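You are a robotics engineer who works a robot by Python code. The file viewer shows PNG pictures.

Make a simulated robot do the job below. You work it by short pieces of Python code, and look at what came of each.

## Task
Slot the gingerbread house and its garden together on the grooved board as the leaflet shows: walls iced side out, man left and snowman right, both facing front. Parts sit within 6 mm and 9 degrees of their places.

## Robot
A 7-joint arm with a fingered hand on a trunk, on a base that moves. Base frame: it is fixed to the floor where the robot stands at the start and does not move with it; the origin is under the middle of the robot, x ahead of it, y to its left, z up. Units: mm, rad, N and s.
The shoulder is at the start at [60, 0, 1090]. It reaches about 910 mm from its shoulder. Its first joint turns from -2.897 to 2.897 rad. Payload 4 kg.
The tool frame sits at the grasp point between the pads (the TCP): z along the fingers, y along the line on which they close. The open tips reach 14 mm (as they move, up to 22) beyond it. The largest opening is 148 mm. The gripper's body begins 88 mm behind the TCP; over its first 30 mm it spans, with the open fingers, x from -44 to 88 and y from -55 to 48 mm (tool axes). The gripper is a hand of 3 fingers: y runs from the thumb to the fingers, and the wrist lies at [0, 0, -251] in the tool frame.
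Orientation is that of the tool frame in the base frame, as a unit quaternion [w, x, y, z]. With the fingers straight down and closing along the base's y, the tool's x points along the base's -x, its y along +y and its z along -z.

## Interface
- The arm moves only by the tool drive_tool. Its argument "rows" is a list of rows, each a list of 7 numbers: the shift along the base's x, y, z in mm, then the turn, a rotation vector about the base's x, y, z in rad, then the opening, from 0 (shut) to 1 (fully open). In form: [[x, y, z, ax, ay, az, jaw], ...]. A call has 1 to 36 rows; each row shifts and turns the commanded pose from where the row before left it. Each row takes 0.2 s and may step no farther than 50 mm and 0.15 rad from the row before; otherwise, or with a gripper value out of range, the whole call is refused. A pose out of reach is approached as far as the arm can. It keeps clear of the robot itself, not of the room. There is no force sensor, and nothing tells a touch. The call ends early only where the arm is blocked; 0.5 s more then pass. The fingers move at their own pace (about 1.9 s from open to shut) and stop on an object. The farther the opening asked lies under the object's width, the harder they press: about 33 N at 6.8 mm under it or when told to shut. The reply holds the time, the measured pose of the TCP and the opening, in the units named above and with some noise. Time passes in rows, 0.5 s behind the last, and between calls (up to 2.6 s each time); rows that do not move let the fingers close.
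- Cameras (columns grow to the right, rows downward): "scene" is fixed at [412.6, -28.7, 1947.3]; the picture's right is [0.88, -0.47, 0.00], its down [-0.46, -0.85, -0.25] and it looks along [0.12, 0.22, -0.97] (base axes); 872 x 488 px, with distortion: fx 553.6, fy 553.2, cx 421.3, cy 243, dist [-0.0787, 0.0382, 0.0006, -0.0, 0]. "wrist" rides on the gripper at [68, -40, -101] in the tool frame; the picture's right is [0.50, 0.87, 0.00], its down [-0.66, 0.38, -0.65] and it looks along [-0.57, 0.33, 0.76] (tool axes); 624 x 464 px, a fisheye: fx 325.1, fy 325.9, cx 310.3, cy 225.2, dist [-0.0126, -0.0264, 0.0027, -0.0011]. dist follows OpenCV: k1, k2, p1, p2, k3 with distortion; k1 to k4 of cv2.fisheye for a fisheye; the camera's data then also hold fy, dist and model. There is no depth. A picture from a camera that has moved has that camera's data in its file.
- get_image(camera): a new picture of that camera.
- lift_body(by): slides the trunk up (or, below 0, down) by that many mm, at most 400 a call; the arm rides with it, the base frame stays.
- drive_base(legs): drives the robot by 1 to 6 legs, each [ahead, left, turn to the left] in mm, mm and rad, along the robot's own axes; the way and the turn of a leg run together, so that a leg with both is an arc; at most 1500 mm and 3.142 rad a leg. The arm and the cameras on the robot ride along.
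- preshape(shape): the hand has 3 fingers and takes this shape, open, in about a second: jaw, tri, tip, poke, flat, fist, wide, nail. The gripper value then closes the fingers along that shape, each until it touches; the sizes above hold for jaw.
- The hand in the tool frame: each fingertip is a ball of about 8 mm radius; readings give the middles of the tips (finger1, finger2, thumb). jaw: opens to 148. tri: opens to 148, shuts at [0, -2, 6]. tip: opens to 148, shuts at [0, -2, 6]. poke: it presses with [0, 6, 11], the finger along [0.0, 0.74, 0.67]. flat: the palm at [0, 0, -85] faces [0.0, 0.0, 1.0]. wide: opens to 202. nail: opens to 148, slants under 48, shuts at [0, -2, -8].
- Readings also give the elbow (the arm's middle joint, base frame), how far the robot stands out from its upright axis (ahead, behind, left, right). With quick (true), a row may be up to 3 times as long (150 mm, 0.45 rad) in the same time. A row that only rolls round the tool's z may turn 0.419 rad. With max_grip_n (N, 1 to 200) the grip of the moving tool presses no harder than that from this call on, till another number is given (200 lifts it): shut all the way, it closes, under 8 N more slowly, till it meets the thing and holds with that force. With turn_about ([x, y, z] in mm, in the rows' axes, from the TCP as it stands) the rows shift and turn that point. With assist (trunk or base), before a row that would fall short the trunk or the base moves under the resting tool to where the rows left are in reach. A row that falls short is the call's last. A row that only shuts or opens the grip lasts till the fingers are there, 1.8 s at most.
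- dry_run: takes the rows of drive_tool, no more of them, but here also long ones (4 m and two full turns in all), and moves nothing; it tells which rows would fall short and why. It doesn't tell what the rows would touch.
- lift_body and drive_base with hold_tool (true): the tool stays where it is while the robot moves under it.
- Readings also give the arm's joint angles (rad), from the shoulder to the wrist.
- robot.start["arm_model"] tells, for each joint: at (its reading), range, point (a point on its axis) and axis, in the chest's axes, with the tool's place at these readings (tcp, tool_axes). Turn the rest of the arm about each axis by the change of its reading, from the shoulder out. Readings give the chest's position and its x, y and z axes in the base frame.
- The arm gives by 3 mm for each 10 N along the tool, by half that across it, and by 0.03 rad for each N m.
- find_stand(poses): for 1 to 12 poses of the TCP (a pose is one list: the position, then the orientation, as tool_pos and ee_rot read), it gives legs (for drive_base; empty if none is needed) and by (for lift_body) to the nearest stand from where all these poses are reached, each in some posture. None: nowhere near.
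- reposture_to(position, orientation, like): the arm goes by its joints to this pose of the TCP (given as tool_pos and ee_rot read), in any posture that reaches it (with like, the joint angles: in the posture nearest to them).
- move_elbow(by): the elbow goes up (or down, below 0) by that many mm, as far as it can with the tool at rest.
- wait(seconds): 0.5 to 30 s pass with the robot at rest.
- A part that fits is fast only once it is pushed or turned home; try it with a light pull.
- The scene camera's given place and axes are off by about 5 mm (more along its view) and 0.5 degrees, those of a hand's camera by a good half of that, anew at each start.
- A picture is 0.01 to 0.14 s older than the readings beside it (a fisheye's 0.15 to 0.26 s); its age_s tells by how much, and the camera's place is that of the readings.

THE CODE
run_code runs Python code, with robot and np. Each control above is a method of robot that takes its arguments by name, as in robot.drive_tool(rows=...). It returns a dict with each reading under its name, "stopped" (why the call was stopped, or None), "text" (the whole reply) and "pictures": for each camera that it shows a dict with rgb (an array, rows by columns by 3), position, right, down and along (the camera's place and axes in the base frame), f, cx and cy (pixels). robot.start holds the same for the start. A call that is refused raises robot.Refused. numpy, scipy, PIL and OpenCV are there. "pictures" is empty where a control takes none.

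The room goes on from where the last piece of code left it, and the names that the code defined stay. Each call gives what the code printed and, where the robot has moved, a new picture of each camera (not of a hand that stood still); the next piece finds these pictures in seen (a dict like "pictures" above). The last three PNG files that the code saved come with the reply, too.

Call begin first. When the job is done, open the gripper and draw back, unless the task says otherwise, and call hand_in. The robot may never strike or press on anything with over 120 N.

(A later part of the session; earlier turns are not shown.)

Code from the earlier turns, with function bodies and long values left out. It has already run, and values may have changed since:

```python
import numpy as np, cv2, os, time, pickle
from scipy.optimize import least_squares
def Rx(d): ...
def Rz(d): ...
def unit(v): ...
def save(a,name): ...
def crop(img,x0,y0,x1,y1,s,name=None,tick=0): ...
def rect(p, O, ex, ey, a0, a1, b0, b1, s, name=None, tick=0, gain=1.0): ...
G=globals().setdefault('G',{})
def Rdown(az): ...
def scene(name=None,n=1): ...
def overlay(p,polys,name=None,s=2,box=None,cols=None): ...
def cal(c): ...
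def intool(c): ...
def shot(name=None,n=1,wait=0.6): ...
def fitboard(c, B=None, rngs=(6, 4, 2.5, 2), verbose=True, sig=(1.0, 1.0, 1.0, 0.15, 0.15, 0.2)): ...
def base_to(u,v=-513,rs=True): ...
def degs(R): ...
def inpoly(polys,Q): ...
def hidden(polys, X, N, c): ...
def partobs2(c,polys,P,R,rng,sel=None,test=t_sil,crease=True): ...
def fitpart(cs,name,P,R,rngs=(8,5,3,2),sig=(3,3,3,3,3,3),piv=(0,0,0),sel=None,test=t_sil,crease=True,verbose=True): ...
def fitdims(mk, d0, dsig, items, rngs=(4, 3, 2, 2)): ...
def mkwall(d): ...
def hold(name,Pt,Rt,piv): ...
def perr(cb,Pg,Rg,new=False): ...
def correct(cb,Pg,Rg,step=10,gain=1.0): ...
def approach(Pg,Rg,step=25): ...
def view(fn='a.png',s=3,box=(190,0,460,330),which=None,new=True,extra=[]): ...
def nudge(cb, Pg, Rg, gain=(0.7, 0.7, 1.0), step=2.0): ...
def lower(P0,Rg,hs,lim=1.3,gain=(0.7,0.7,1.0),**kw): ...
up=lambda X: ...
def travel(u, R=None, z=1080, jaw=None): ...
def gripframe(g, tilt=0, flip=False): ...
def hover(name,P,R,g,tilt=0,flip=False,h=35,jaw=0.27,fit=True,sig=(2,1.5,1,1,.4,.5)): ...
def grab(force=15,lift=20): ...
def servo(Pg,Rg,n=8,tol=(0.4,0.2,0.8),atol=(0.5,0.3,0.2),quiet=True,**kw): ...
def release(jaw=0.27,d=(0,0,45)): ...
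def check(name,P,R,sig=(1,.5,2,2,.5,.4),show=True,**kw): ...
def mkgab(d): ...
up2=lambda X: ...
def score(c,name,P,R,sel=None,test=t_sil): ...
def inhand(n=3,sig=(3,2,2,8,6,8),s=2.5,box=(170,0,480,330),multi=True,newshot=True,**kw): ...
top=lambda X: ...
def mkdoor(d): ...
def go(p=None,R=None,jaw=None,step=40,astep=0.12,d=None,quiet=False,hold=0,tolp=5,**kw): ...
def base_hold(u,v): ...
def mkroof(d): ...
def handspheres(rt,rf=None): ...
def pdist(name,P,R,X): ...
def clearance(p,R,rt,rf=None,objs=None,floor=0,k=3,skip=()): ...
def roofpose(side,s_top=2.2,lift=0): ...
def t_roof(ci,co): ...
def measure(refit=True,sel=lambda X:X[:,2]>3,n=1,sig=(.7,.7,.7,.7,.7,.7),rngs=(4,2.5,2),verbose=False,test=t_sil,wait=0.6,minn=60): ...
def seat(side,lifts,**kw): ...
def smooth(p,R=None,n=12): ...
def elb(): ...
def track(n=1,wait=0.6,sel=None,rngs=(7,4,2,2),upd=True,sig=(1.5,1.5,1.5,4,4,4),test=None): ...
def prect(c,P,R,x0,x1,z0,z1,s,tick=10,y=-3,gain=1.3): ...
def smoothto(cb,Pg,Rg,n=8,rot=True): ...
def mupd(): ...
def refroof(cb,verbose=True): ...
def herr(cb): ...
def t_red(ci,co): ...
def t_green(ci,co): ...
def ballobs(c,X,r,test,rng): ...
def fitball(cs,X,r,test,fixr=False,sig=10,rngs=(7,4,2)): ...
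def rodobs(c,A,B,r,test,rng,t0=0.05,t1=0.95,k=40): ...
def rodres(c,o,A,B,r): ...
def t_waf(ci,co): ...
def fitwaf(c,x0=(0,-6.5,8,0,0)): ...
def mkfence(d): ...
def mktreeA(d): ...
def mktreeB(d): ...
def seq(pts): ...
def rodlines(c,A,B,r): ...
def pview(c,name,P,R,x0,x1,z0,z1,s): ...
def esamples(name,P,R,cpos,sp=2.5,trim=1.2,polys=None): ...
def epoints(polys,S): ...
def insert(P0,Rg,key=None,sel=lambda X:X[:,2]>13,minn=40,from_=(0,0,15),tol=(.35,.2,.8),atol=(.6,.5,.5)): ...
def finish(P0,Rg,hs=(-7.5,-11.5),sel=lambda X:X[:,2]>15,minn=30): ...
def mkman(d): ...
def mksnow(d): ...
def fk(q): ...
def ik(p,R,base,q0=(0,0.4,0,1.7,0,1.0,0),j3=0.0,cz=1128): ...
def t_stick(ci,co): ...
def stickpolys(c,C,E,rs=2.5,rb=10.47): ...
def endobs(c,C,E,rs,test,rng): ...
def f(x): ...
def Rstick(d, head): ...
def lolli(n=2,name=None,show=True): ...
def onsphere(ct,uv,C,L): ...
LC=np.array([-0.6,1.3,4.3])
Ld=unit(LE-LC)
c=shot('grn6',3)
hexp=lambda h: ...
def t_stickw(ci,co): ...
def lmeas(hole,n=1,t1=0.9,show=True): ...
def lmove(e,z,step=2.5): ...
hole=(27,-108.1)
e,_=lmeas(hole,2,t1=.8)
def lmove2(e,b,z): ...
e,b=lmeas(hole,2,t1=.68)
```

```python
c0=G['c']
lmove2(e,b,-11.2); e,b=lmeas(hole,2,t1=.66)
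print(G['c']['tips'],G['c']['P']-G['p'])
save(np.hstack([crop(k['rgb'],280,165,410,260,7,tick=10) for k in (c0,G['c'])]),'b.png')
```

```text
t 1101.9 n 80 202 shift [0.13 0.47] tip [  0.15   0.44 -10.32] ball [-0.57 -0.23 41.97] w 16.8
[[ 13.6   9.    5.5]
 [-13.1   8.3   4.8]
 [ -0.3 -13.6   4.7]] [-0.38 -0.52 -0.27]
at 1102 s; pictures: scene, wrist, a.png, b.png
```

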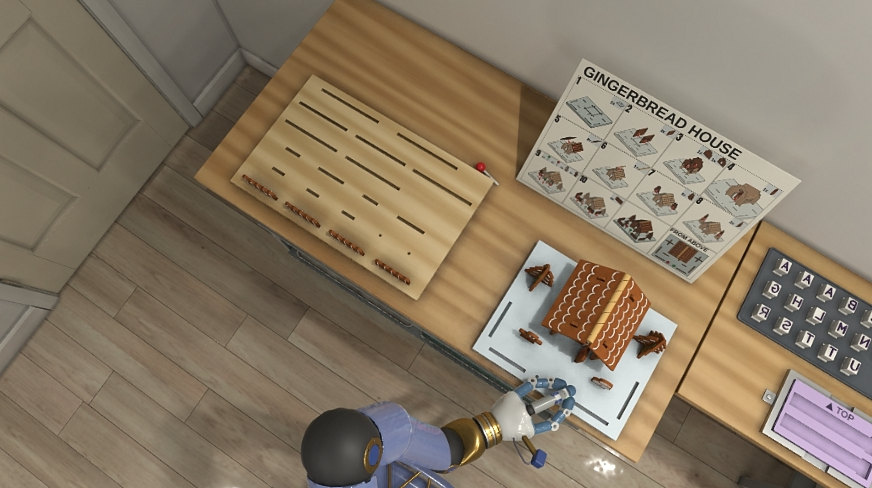

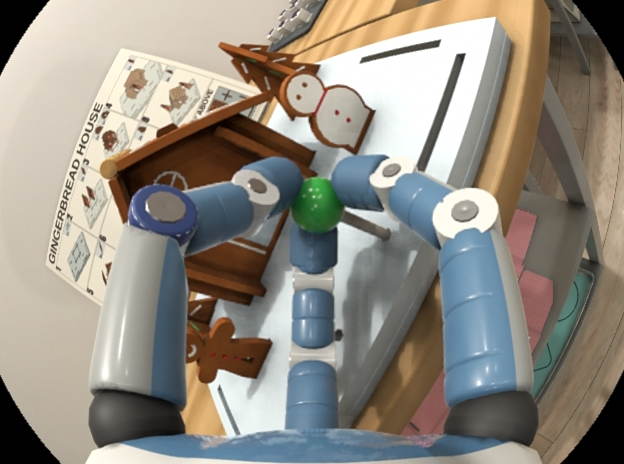

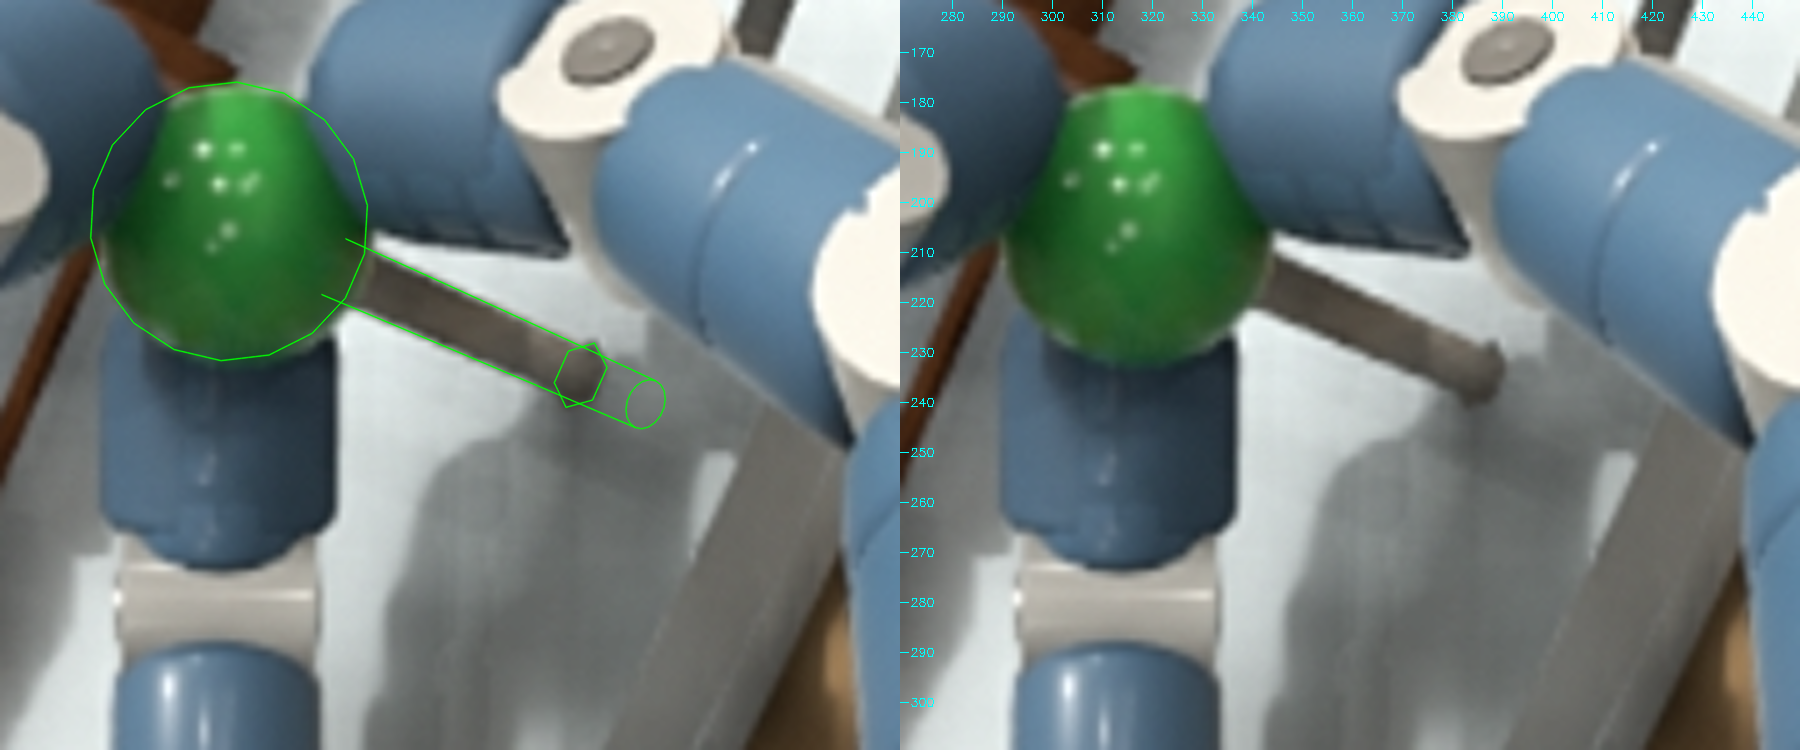

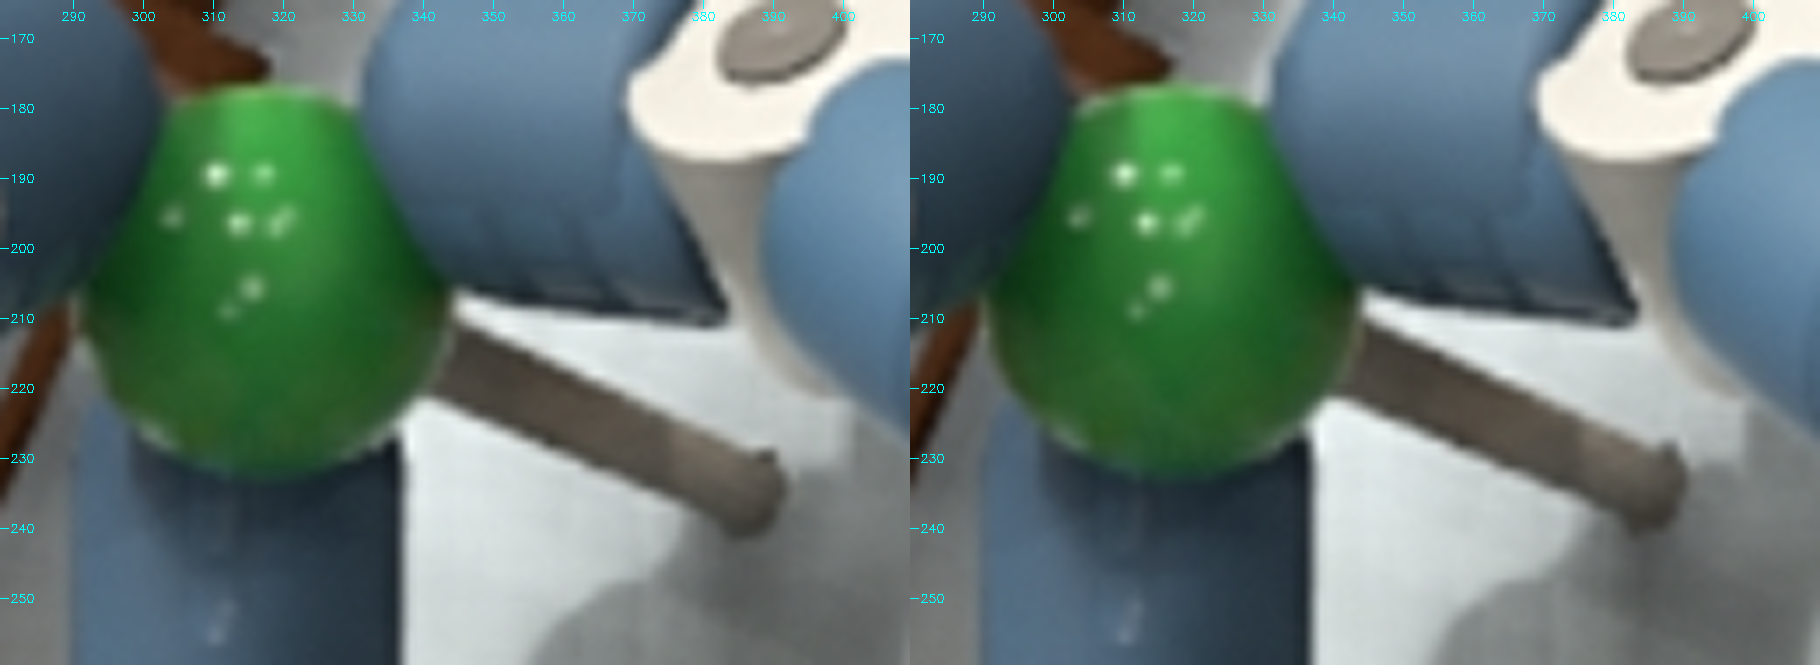

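```python
go(d=[0,0,0.7],quiet=True)
go(jaw=0.24,quiet=True)
go(d=-G['R'][:,2]*30+[0,0,2],step=8,quiet=True)
c=shot('grn7',2); cb=fitboard(c)
X,r,n=fitball([cb],np.array([27,-108,42.]),10.6,t_green,fixr=True,sig=1.5); print(X,r,n)
a=overlay(cb,stickpolys(cb,np.array([27,-108.1,42.]),np.array([27,-108.1,0]),2.5,11),None,4,(250,110,450,290)); save(a,'a.png')
```

```text
board n 264 in 256 med 0.06 x [-0.85  0.14  0.19 -0.13 -0.11 -0.11] sd [0.3  0.07 0.08]
[  26.22 -111.83   43.4 ] 10.60106316994346 [34]
at 1106 s; pictures: scene, wrist, a.png
```

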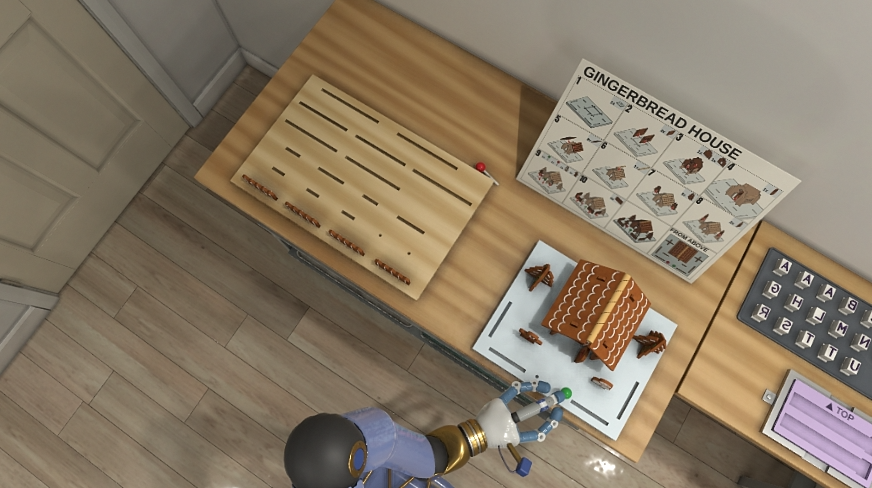

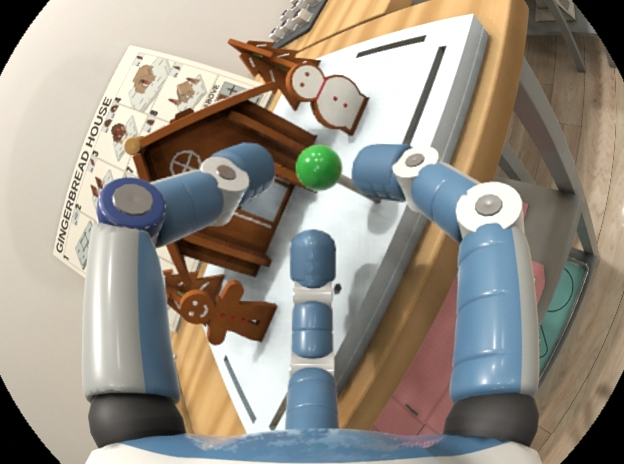

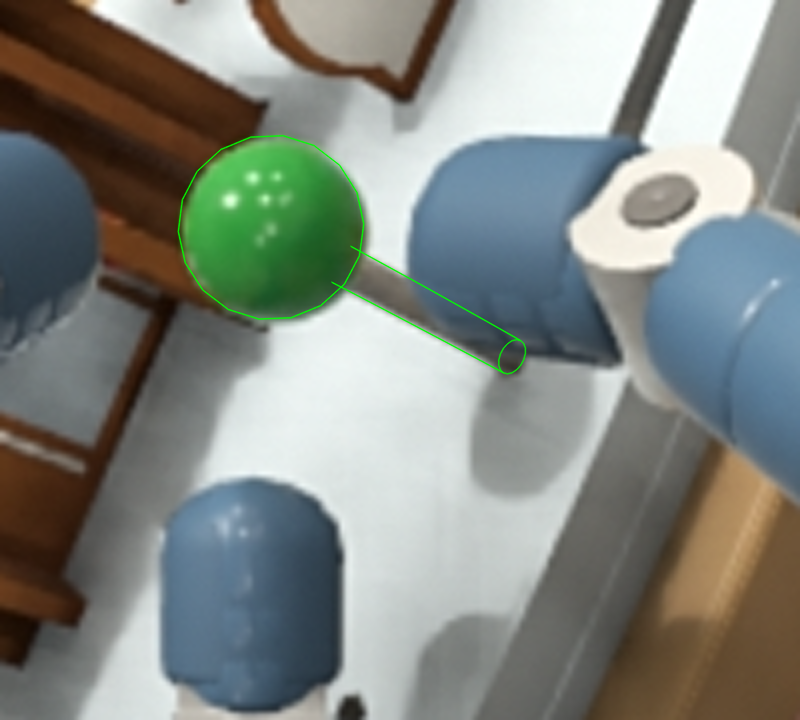

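```python
go(d=-G['R'][:,2]*30+[0,0,45],step=15,quiet=True)
smooth([-20,-160,975],Rstick(Ld,40),n=8)
smooth([-100,-115,985],Rstick(Ld,15),n=8)
smooth([-125,-105,985],Rdown(195),n=16)
smooth([-125,-105,1000],Rdown(120),n=10)
print(G['r']['joint angles'])
base_to(-200,-498)
go([-240,150,960],Rdown(60),jaw=0.3)
print(G['r']['joint angles'])
c=shot('red0',3)
```

```text
Traceback (most recent call last):
  File "code130", line 5, in <module>
    smooth([-125,-105,1000],Rdown(120),n=10)
    ~~~~~~^^^^^^^^^^^^^^^^^^^^^^^^^^^^^^^^^^
Refused: row 4 steps farther than a row can; nothing moved
at 1115 s; pictures: scene, wrist
```

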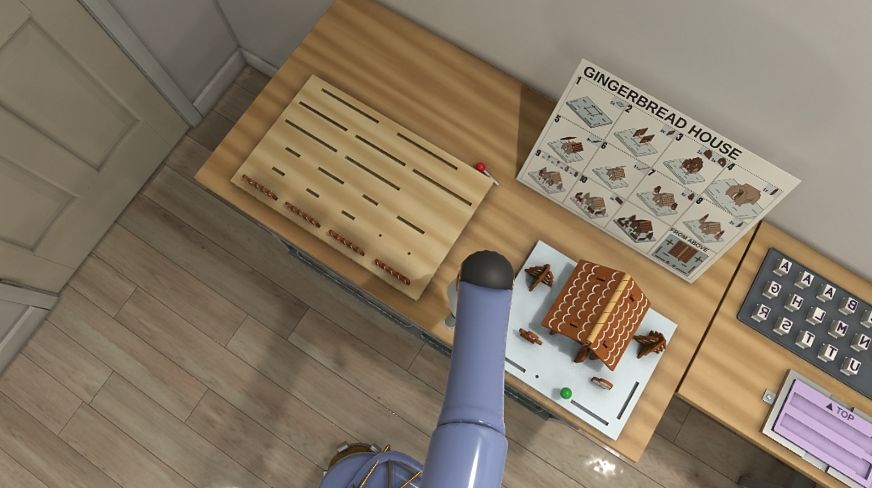

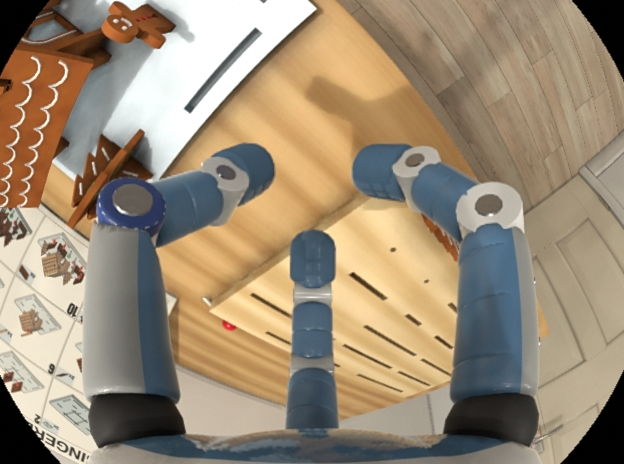

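```python
go([-125,-105,1000],Rdown(120),quiet=True)
base_to(-220,-498)
go([-262,175,930],Rdown(30),jaw=0.45)
print(G['r']['joint angles'])
c=shot('red0',3)
X,r,n=fitball([c],np.array([-258.2,180.4,851]),10.7,t_red,fixr=True,sig=2); print(X,r,n)
a=rect(c,[0,0,845],[1,0,0],[0,1,0],-300,-170,230,140,7,'a.png',tick=10)
```

```text
base (array([-216.43, -493.15]), np.float64(-0.20726510978877125)) [-359.61  100.66  999.  ]
 p [-261.61  174.38  930.  ] err [ 0.39 -0.62  0.  ] rot [-0.11 -0.   -0.27] w 67.4 
[-0.227, 1.026, -0.33, 0.986, 0.304, 1.175, 0.976]
[-258.75  180.47  851.6 ] 10.700105811150241 [36]
at 1125 s; pictures: scene, wrist, a.png
```

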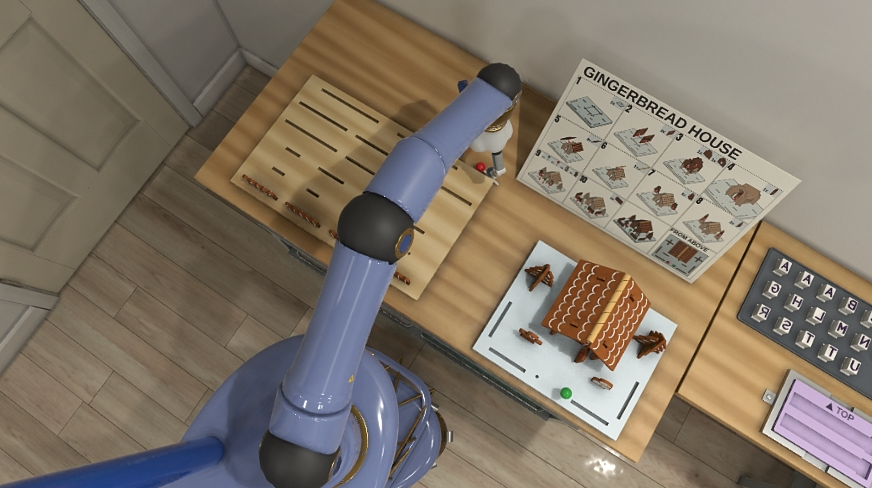

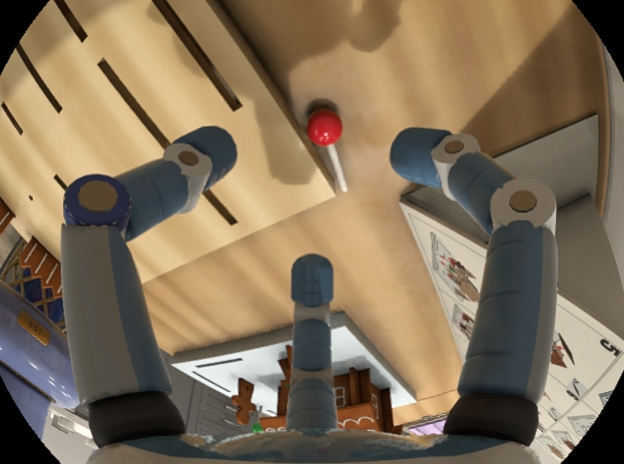

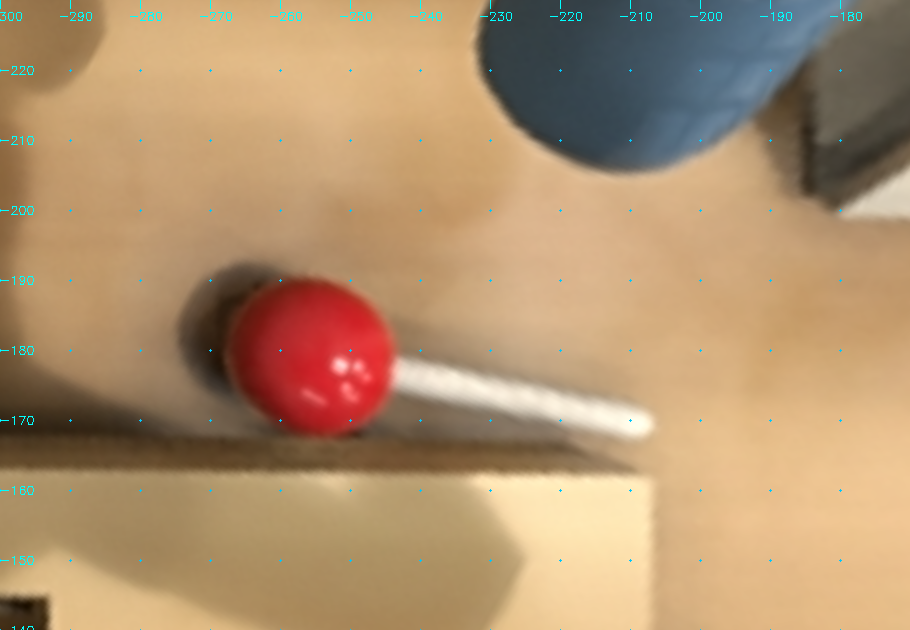

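```python
Rp=Rx(11)@Rdown(100); print(Rp[:,2])
TH=np.array([0,-82,6.])
def thumbto(x,**kw): return go(np.asarray(x,float)-Rp@TH,Rp,**kw)
nm,Xs,rs=handspheres(82)
p=np.array([-283,178,851.])-Rp@TH; W=Xs@Rp.T+p
print(p, ik(p,Rp,(-216,-493)), np.linalg.norm(p-251*Rp[:,2]-[-216,-433,1128]))
for k in ('th2','th1','f12','f22'): print(k,W[[i for i,n_ in enumerate(nm) if n_==k]][[0,3,6]].round(0).tolist())
go([-290,200,950],Rdown(100),quiet=True)
thumbto([-283,179,880],jaw=1.0)
c=shot('red1',3); print(c['tips'],c['P']+c['R']@c['tips'][2])
a=overlay(c,[np.array([[-340,166.7,z],[-217,166.7,z],[-217,100,z]]) for z in (840,860)]+[np.array([c['P']+c['R']@TH,[-283,179,851]])],'a.png',2)
```

```text
[ 0.    0.19 -0.98]
[-297.24  256.13  872.3 ] (array([-0.13,  1.25, -0.  ,  0.68, -0.03,  1.02, -0.04]), np.float64(0.0)) 646.425428802586
th2 [[-284.0, 177.0, 873.0], [-283.0, 177.0, 862.0], [-283.0, 178.0, 851.0]]
th1 [[-286.0, 183.0, 907.0], [-285.0, 180.0, 890.0], [-284.0, 177.0, 873.0]]
f12 [[-371.0, 279.0, 893.0], [-373.0, 282.0, 882.0], [-374.0, 285.0, 872.0]]
f22 [[-237.0, 303.0, 898.0], [-236.0, 306.0, 887.0], [-234.0, 309.0, 876.0]]
 p [-299.72  257.1   902.5 ] err [-2.48 -0.03  1.2 ] rot [-0.28  0.12  0.01] w 130.4 
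[[ 71.2  41.5   6. ]
 [-70.7  40.8   5.3]
 [ -0.3 -82.3   6. ]] [-285.22  179.1   880.83]
at 1129 s; pictures: scene, wrist, a.png
```

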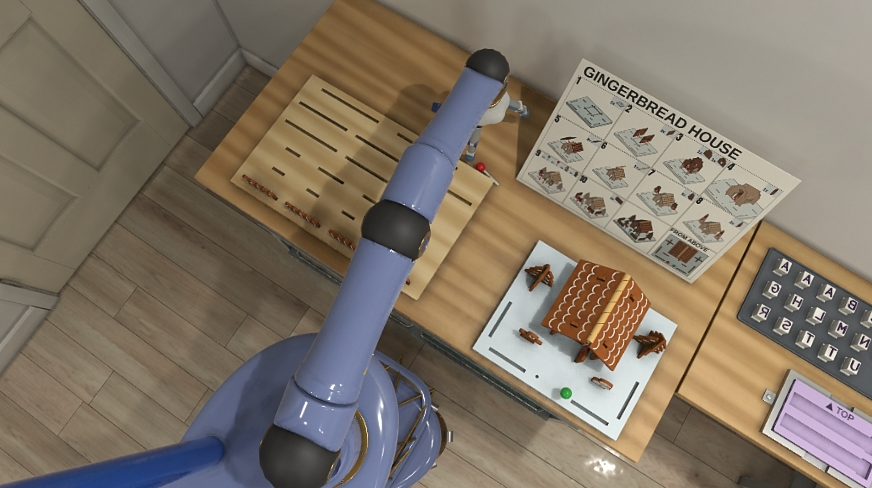

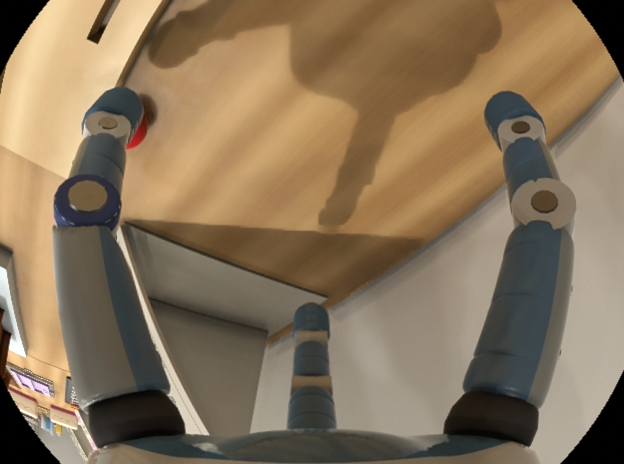

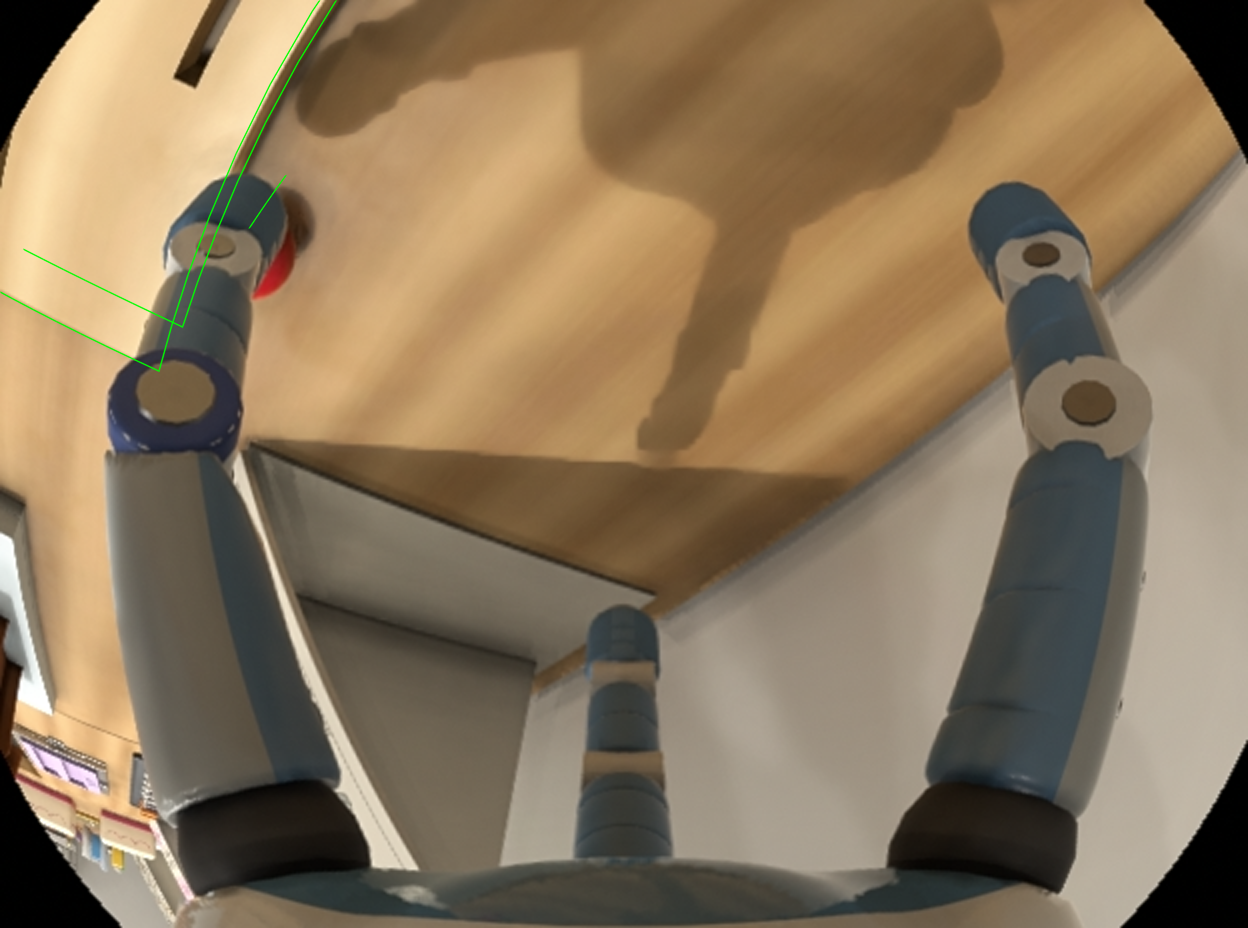

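```python
def thumbpos(n=2):
    c=shot(None,n); G['c']=c; x=c['P']+c['R']@TH; print('thumb',x,c['tips'][2]); return x
x=thumbpos(); go(d=np.array([-284,178.5,864])-x,step=6,quiet=True)
x=thumbpos(); go(d=np.array([-283,178,851.5])-x,step=4,quiet=True)
x=thumbpos(); go(d=np.array([-268,178,851.5])-x,step=2.5,quiet=True)
x=thumbpos(); c=G['c']
s=scene(); crop(s['rgb'],440,120,540,210,8,'a.png'); crop(c['rgb'],60,60,220,200,5,'b.png')
```

```text
thumb [-285.52  179.31  880.88] [ -0.3 -82.3   6. ]
thumb [-283.04  178.06  863.63] [ -0.3 -82.3   6. ]
thumb [-283.    177.26  852.2 ] [ -0.3 -82.3   6. ]
thumb [-266.94  178.77  850.35] [ -0.3 -82.3   6. ]
at 1135 s; pictures: scene, wrist, a.png, b.png
```

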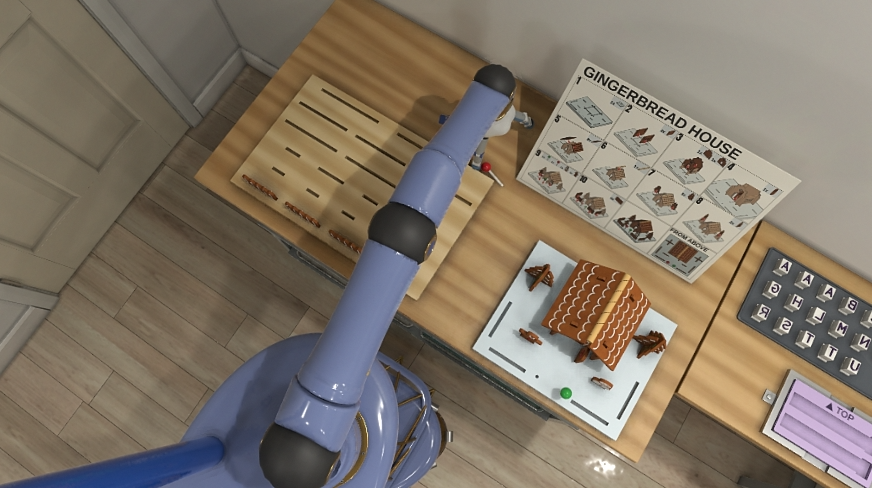

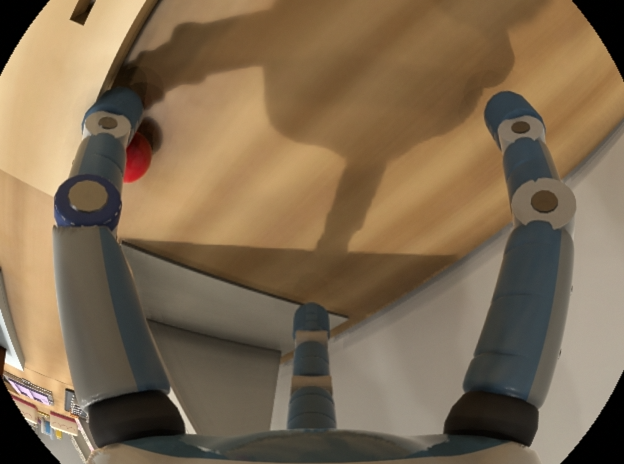

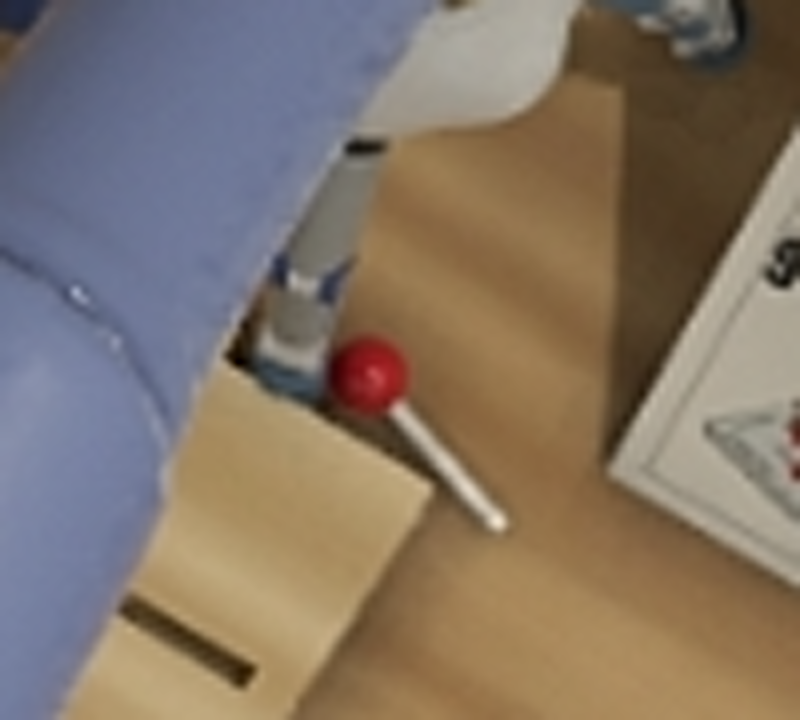

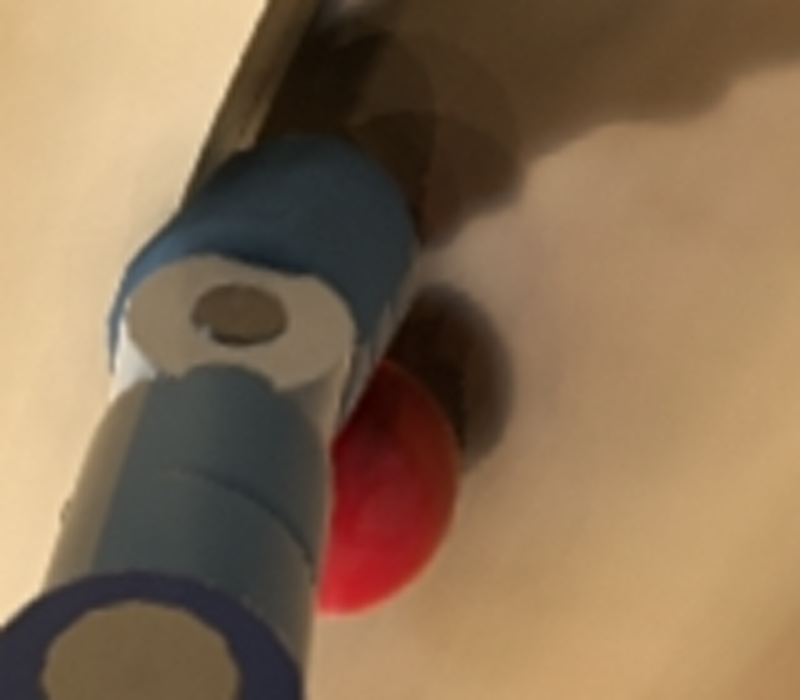

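```python
def redball(c,X0):
    x=np.array(X0[:2],float)
    for rng in (12,6,3):
        o=ballobs(c,np.array([*x,851]),10.8,t_red,rng)
        x=least_squares(lambda y:np.concatenate([(np.linalg.norm(np.cross(o,np.array([*y,851])-c['position']),axis=1)-10.8)/.3,(y-x)/5]),x,loss='soft_l1').x
    print('red',x,len(o)); return np.array([*x,851])
Xr=redball(c,[-250,187])
go(d=np.array([-259,177.5,851.3])-x,step=2,quiet=True)
x=thumbpos(); c=G['c']; Xr=redball(c,Xr+[4,6,0])
s=scene(); crop(s['rgb'],440,120,540,210,8,'a.png')
```

```text
red [-249.5   186.99] 11
thumb [-258.75  177.92  851.21] [ -0.3 -82.3   6. ]
red [-246.38  193.25] 22
at 1137 s; pictures: scene, wrist, a.png
```

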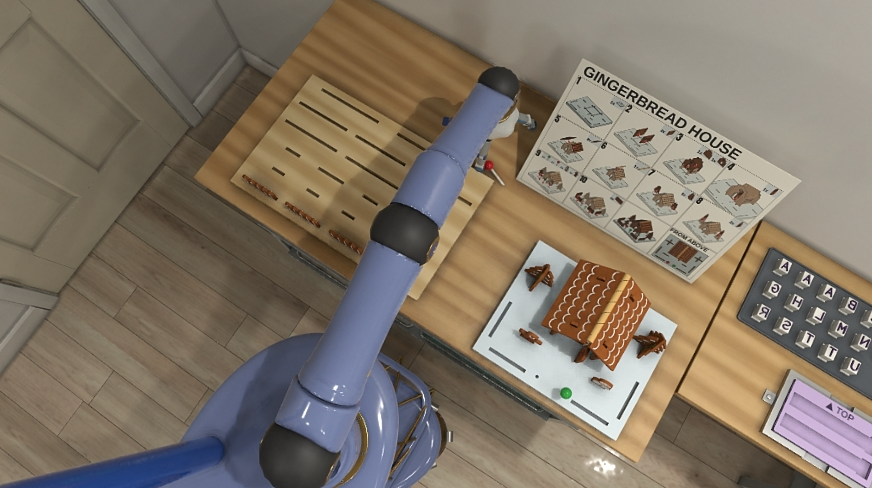

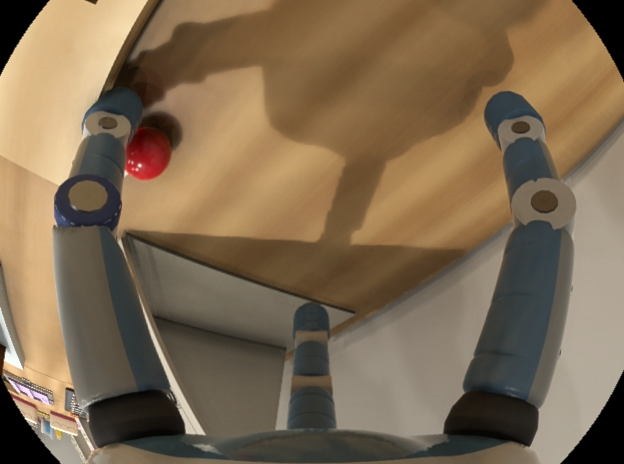

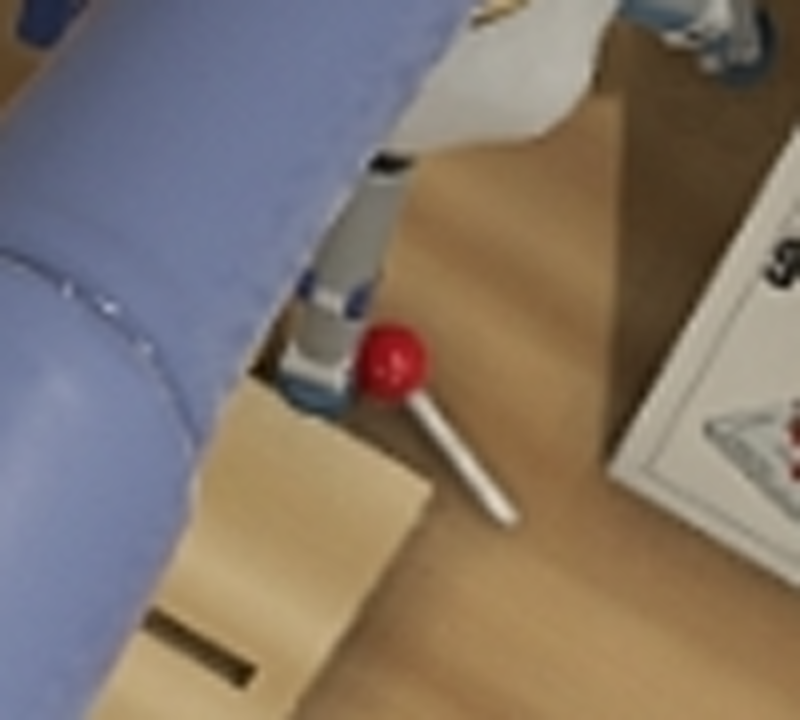

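```python
go(d=np.array([-249,177.3,851.3])-x,step=2,quiet=True)
x=thumbpos(); c=G['c']; Xr=redball(c,Xr+[2,4,0])
s=scene(); crop(s['rgb'],440,120,540,210,8,'a.png')
```

```text
thumb [-248.95  176.73  851.32] [ -0.3 -82.3   6. ]
red [-245.76  194.21] 24
at 1139 s; pictures: scene, wrist, a.png
```

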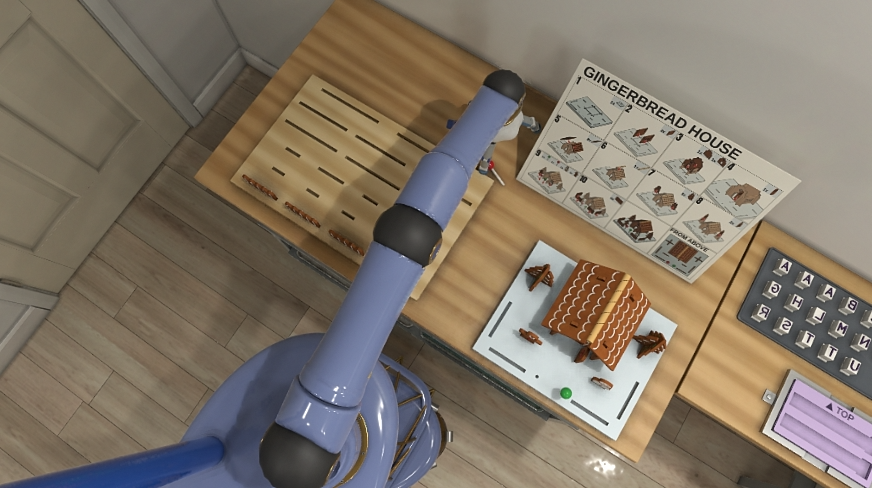

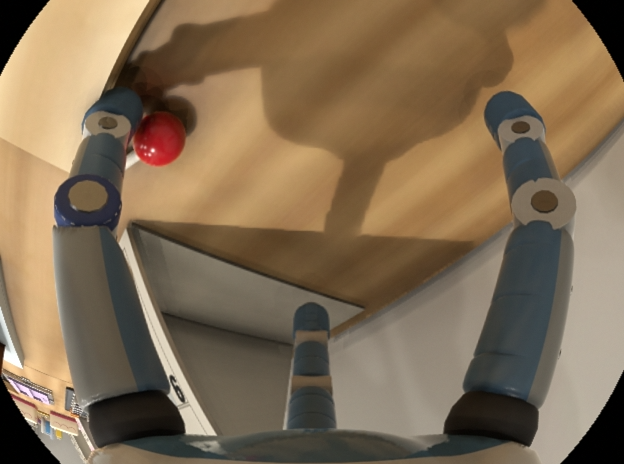

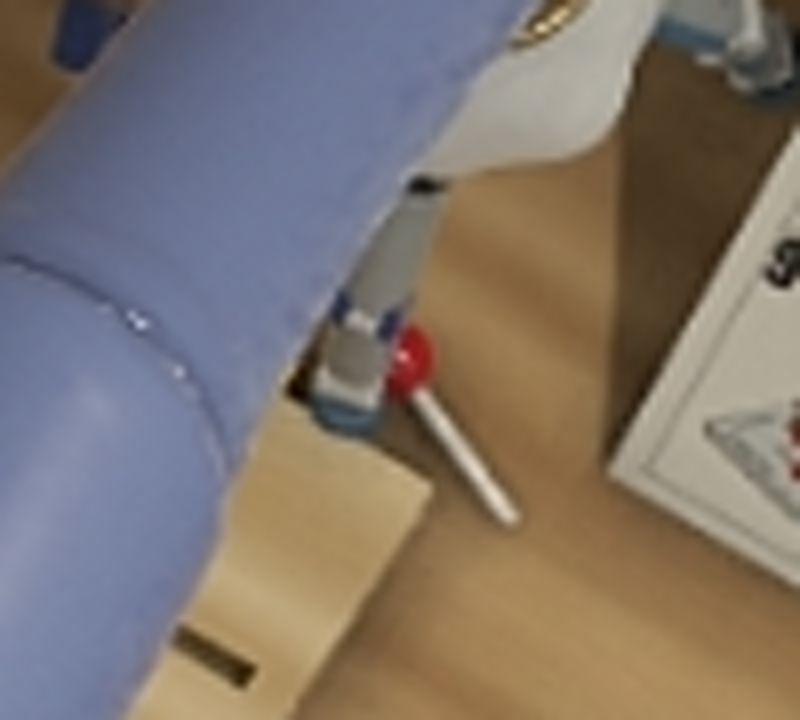

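```python
go(d=np.array([-238.5,177.5,850.6])-x,step=2.5,quiet=True)
x=thumbpos(); Xr=redball(G['c'],Xr)
off=G['p']-G['c']['P']
Rp=Rx(14)@Rdown(102); go(np.array([-244.5,188,850.8])-Rp@TH+off,Rp,step=1.5,quiet=True)
x=thumbpos(); Xr=redball(G['c'],Xr+[-4,10,0])
s=scene(); crop(s['rgb'],440,120,540,210,8,'a.png')
```

```text
thumb [-238.77  178.13  851.18] [ -0.3 -82.3   6. ]
red [-244.94  196.31] 29
thumb [-244.17  187.54  851.25] [ -0.3 -82.3   6. ]
red [-247.21  206.9 ] 5
at 1144 s; pictures: scene, wrist, a.png
```

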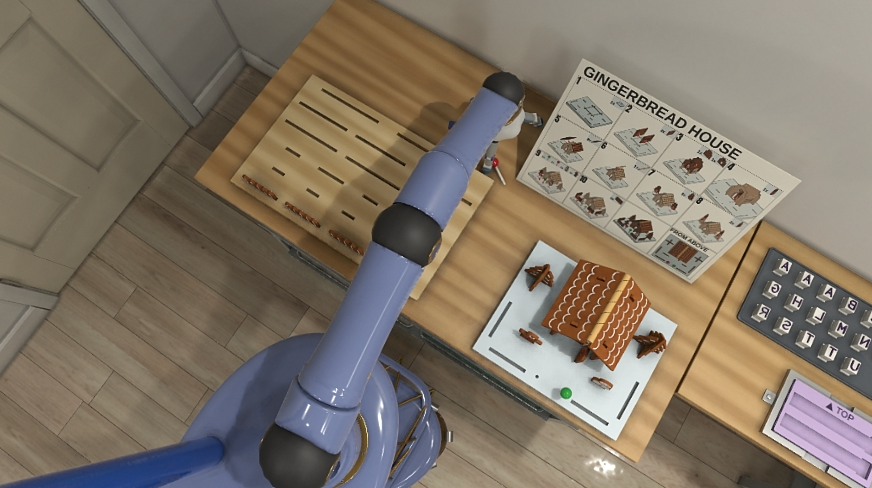

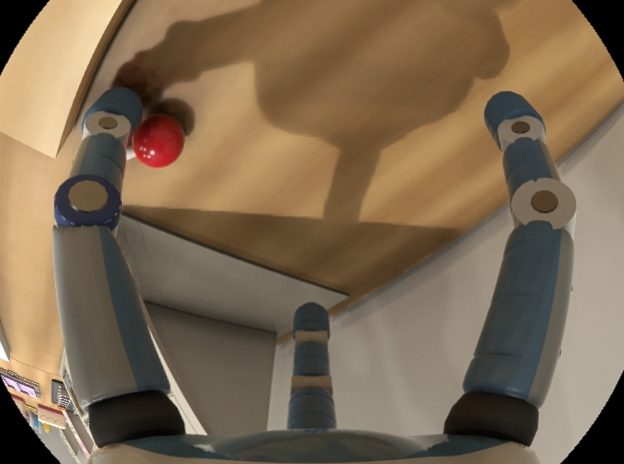

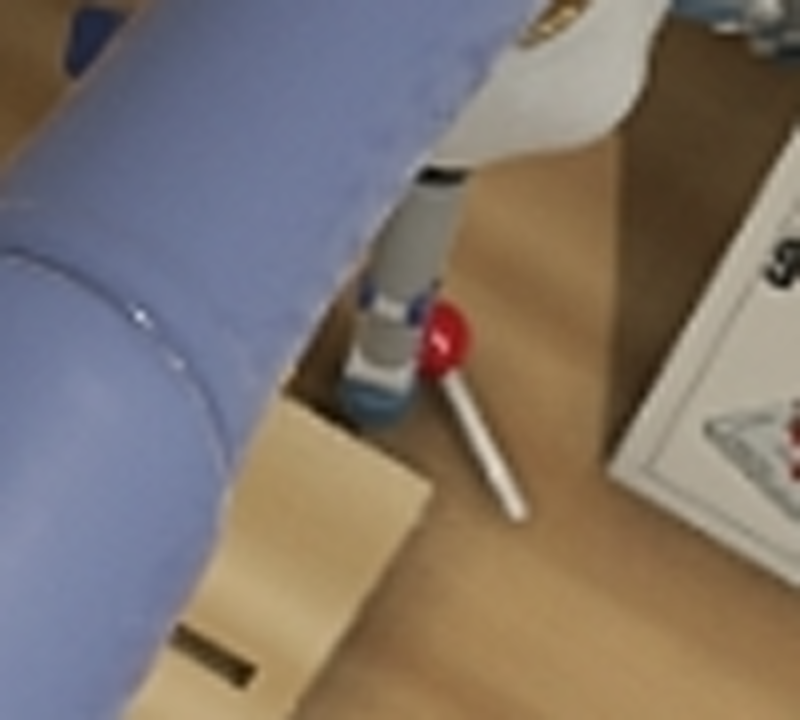

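```python
go(d=[0,-3,0],step=2,quiet=True); go(d=[-3,0,45],step=10,quiet=True)
go([-275,215,935],Rdown(100),jaw=0.22,quiet=True)
go([-275,205,935],Rdown(-15),quiet=True)
go([-250,205,895],quiet=True,step=15)
print(G['r']['joint angles'])
c=shot('red2',3); Xr=redball(c,[-240,205])
a=rect(c,[0,0,843],[1,0,0],[0,1,0],-290,-160,240,140,7,'a.png',tick=10)
```

```text
[-0.171, 1.203, -0.339, 0.737, 0.337, 1.237, 1.758]
red [-239.24  204.87] 26
at 1153 s; pictures: scene, wrist, a.png
```

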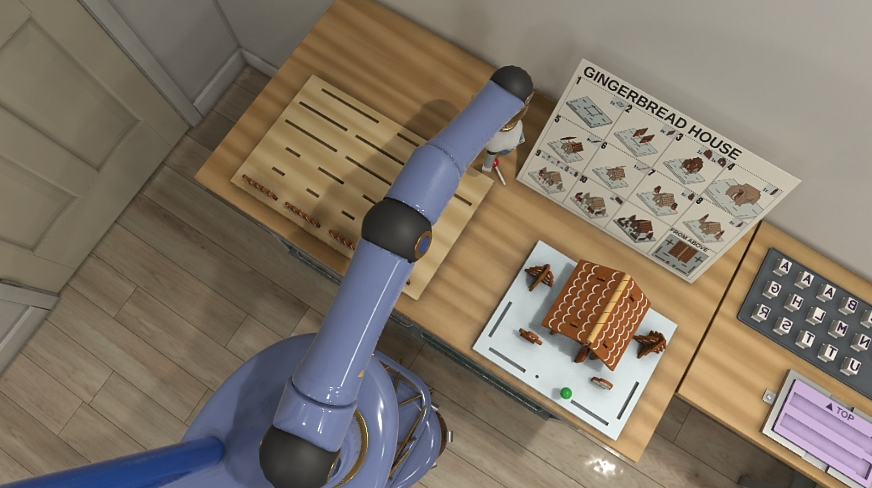

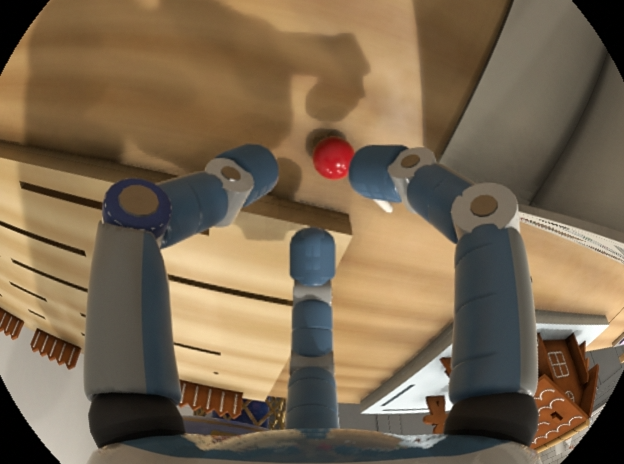

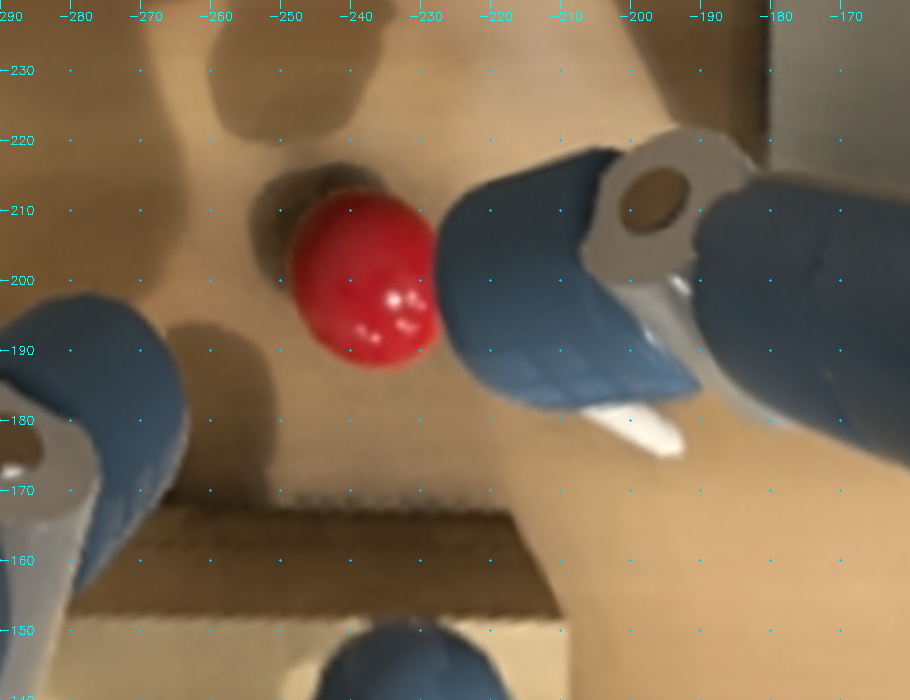

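```python
off=G['p']-c['P']
go(np.array([Xr[0],Xr[1]+1,873])+off,Rdown(-15),jaw=0.2,step=8,quiet=True)
c=shot('red3',3); Xr=redball(c,Xr); Xt=(Xr-c['P'])@c['R']; print(Xt,c['P'],c['tips'],c['w'])
go(d=Xr+[0,0.8,5.3]-c['P'],step=4,quiet=True)
c=shot('red4',3); Xr=redball(c,Xr); Xt=(Xr-c['P'])@c['R']; print(Xt,c['P'],c['tips'],c['w'],c['P']-G['p'])
```

```text
red [-240.42  205.16] 32
[-1.06  0.09 21.08] [-240.19  206.14  872.08] [[ 19.9  10.8   5.8]
 [-19.5  10.8   5.3]
 [  0.  -23.2   6.2]] 29.1
red [-240.04  205.6 ] 27
[-0.48 -0.52  7.57] [-239.41  205.93  858.57] [[ 19.9  10.8   5.8]
 [-19.5  10.8   5.3]
 [  0.  -23.2   6.2]] 29.1 [0.22 0.11 2.79]
at 1156 s; pictures: scene, wrist
```

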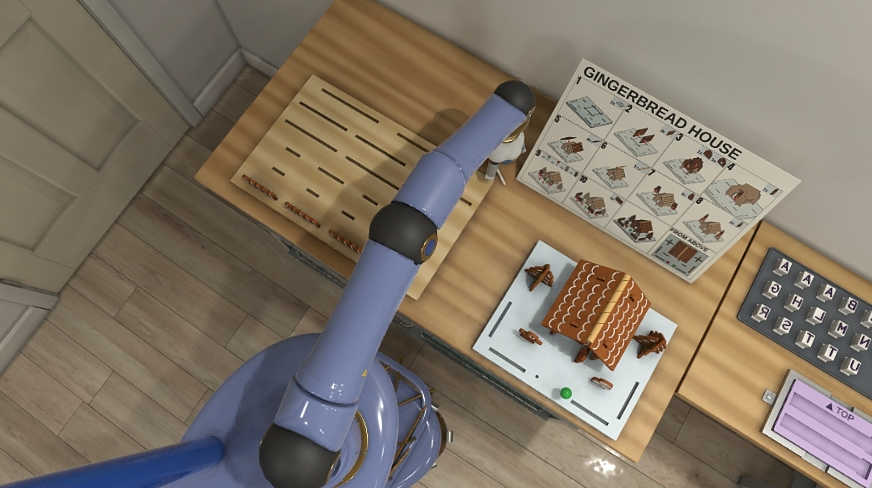

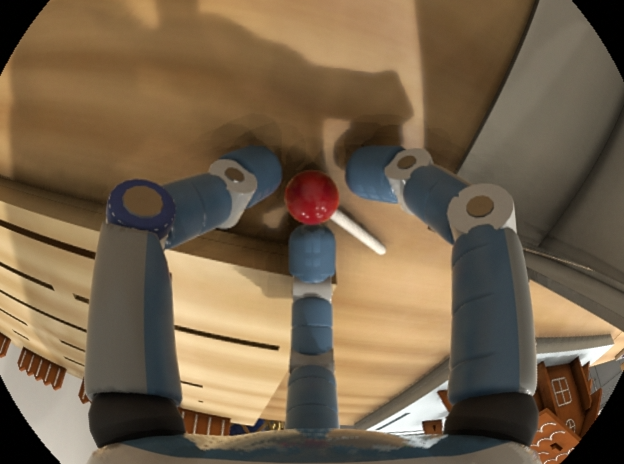

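```python
c0=c
go(d=[-0.3,0.3,-2],step=2,quiet=True)
c=shot('red5',3); Xr=redball(c,Xr); Xt=(Xr-c['P'])@c['R']; print(Xt,c['P'],c['tips'],c['w'],c['P']-G['p'],degs(c['R']@G['R'].T))
save(np.hstack([crop(k['rgb'],240,130,420,330,4,tick=10) for k in (c0,c)]),'b.png')
```

```text
red [-239.77  205.64] 26
[-0.4  -0.22  7.07] [-239.45  206.    858.07] [[ 19.9  10.8   5.8]
 [-19.5  10.8   5.3]
 [  0.  -23.2   6.2]] 29.0 [ 0.48 -0.12  4.3 ] [-0.22  0.01  0.22]
at 1158 s; pictures: scene, wrist, b.png
```

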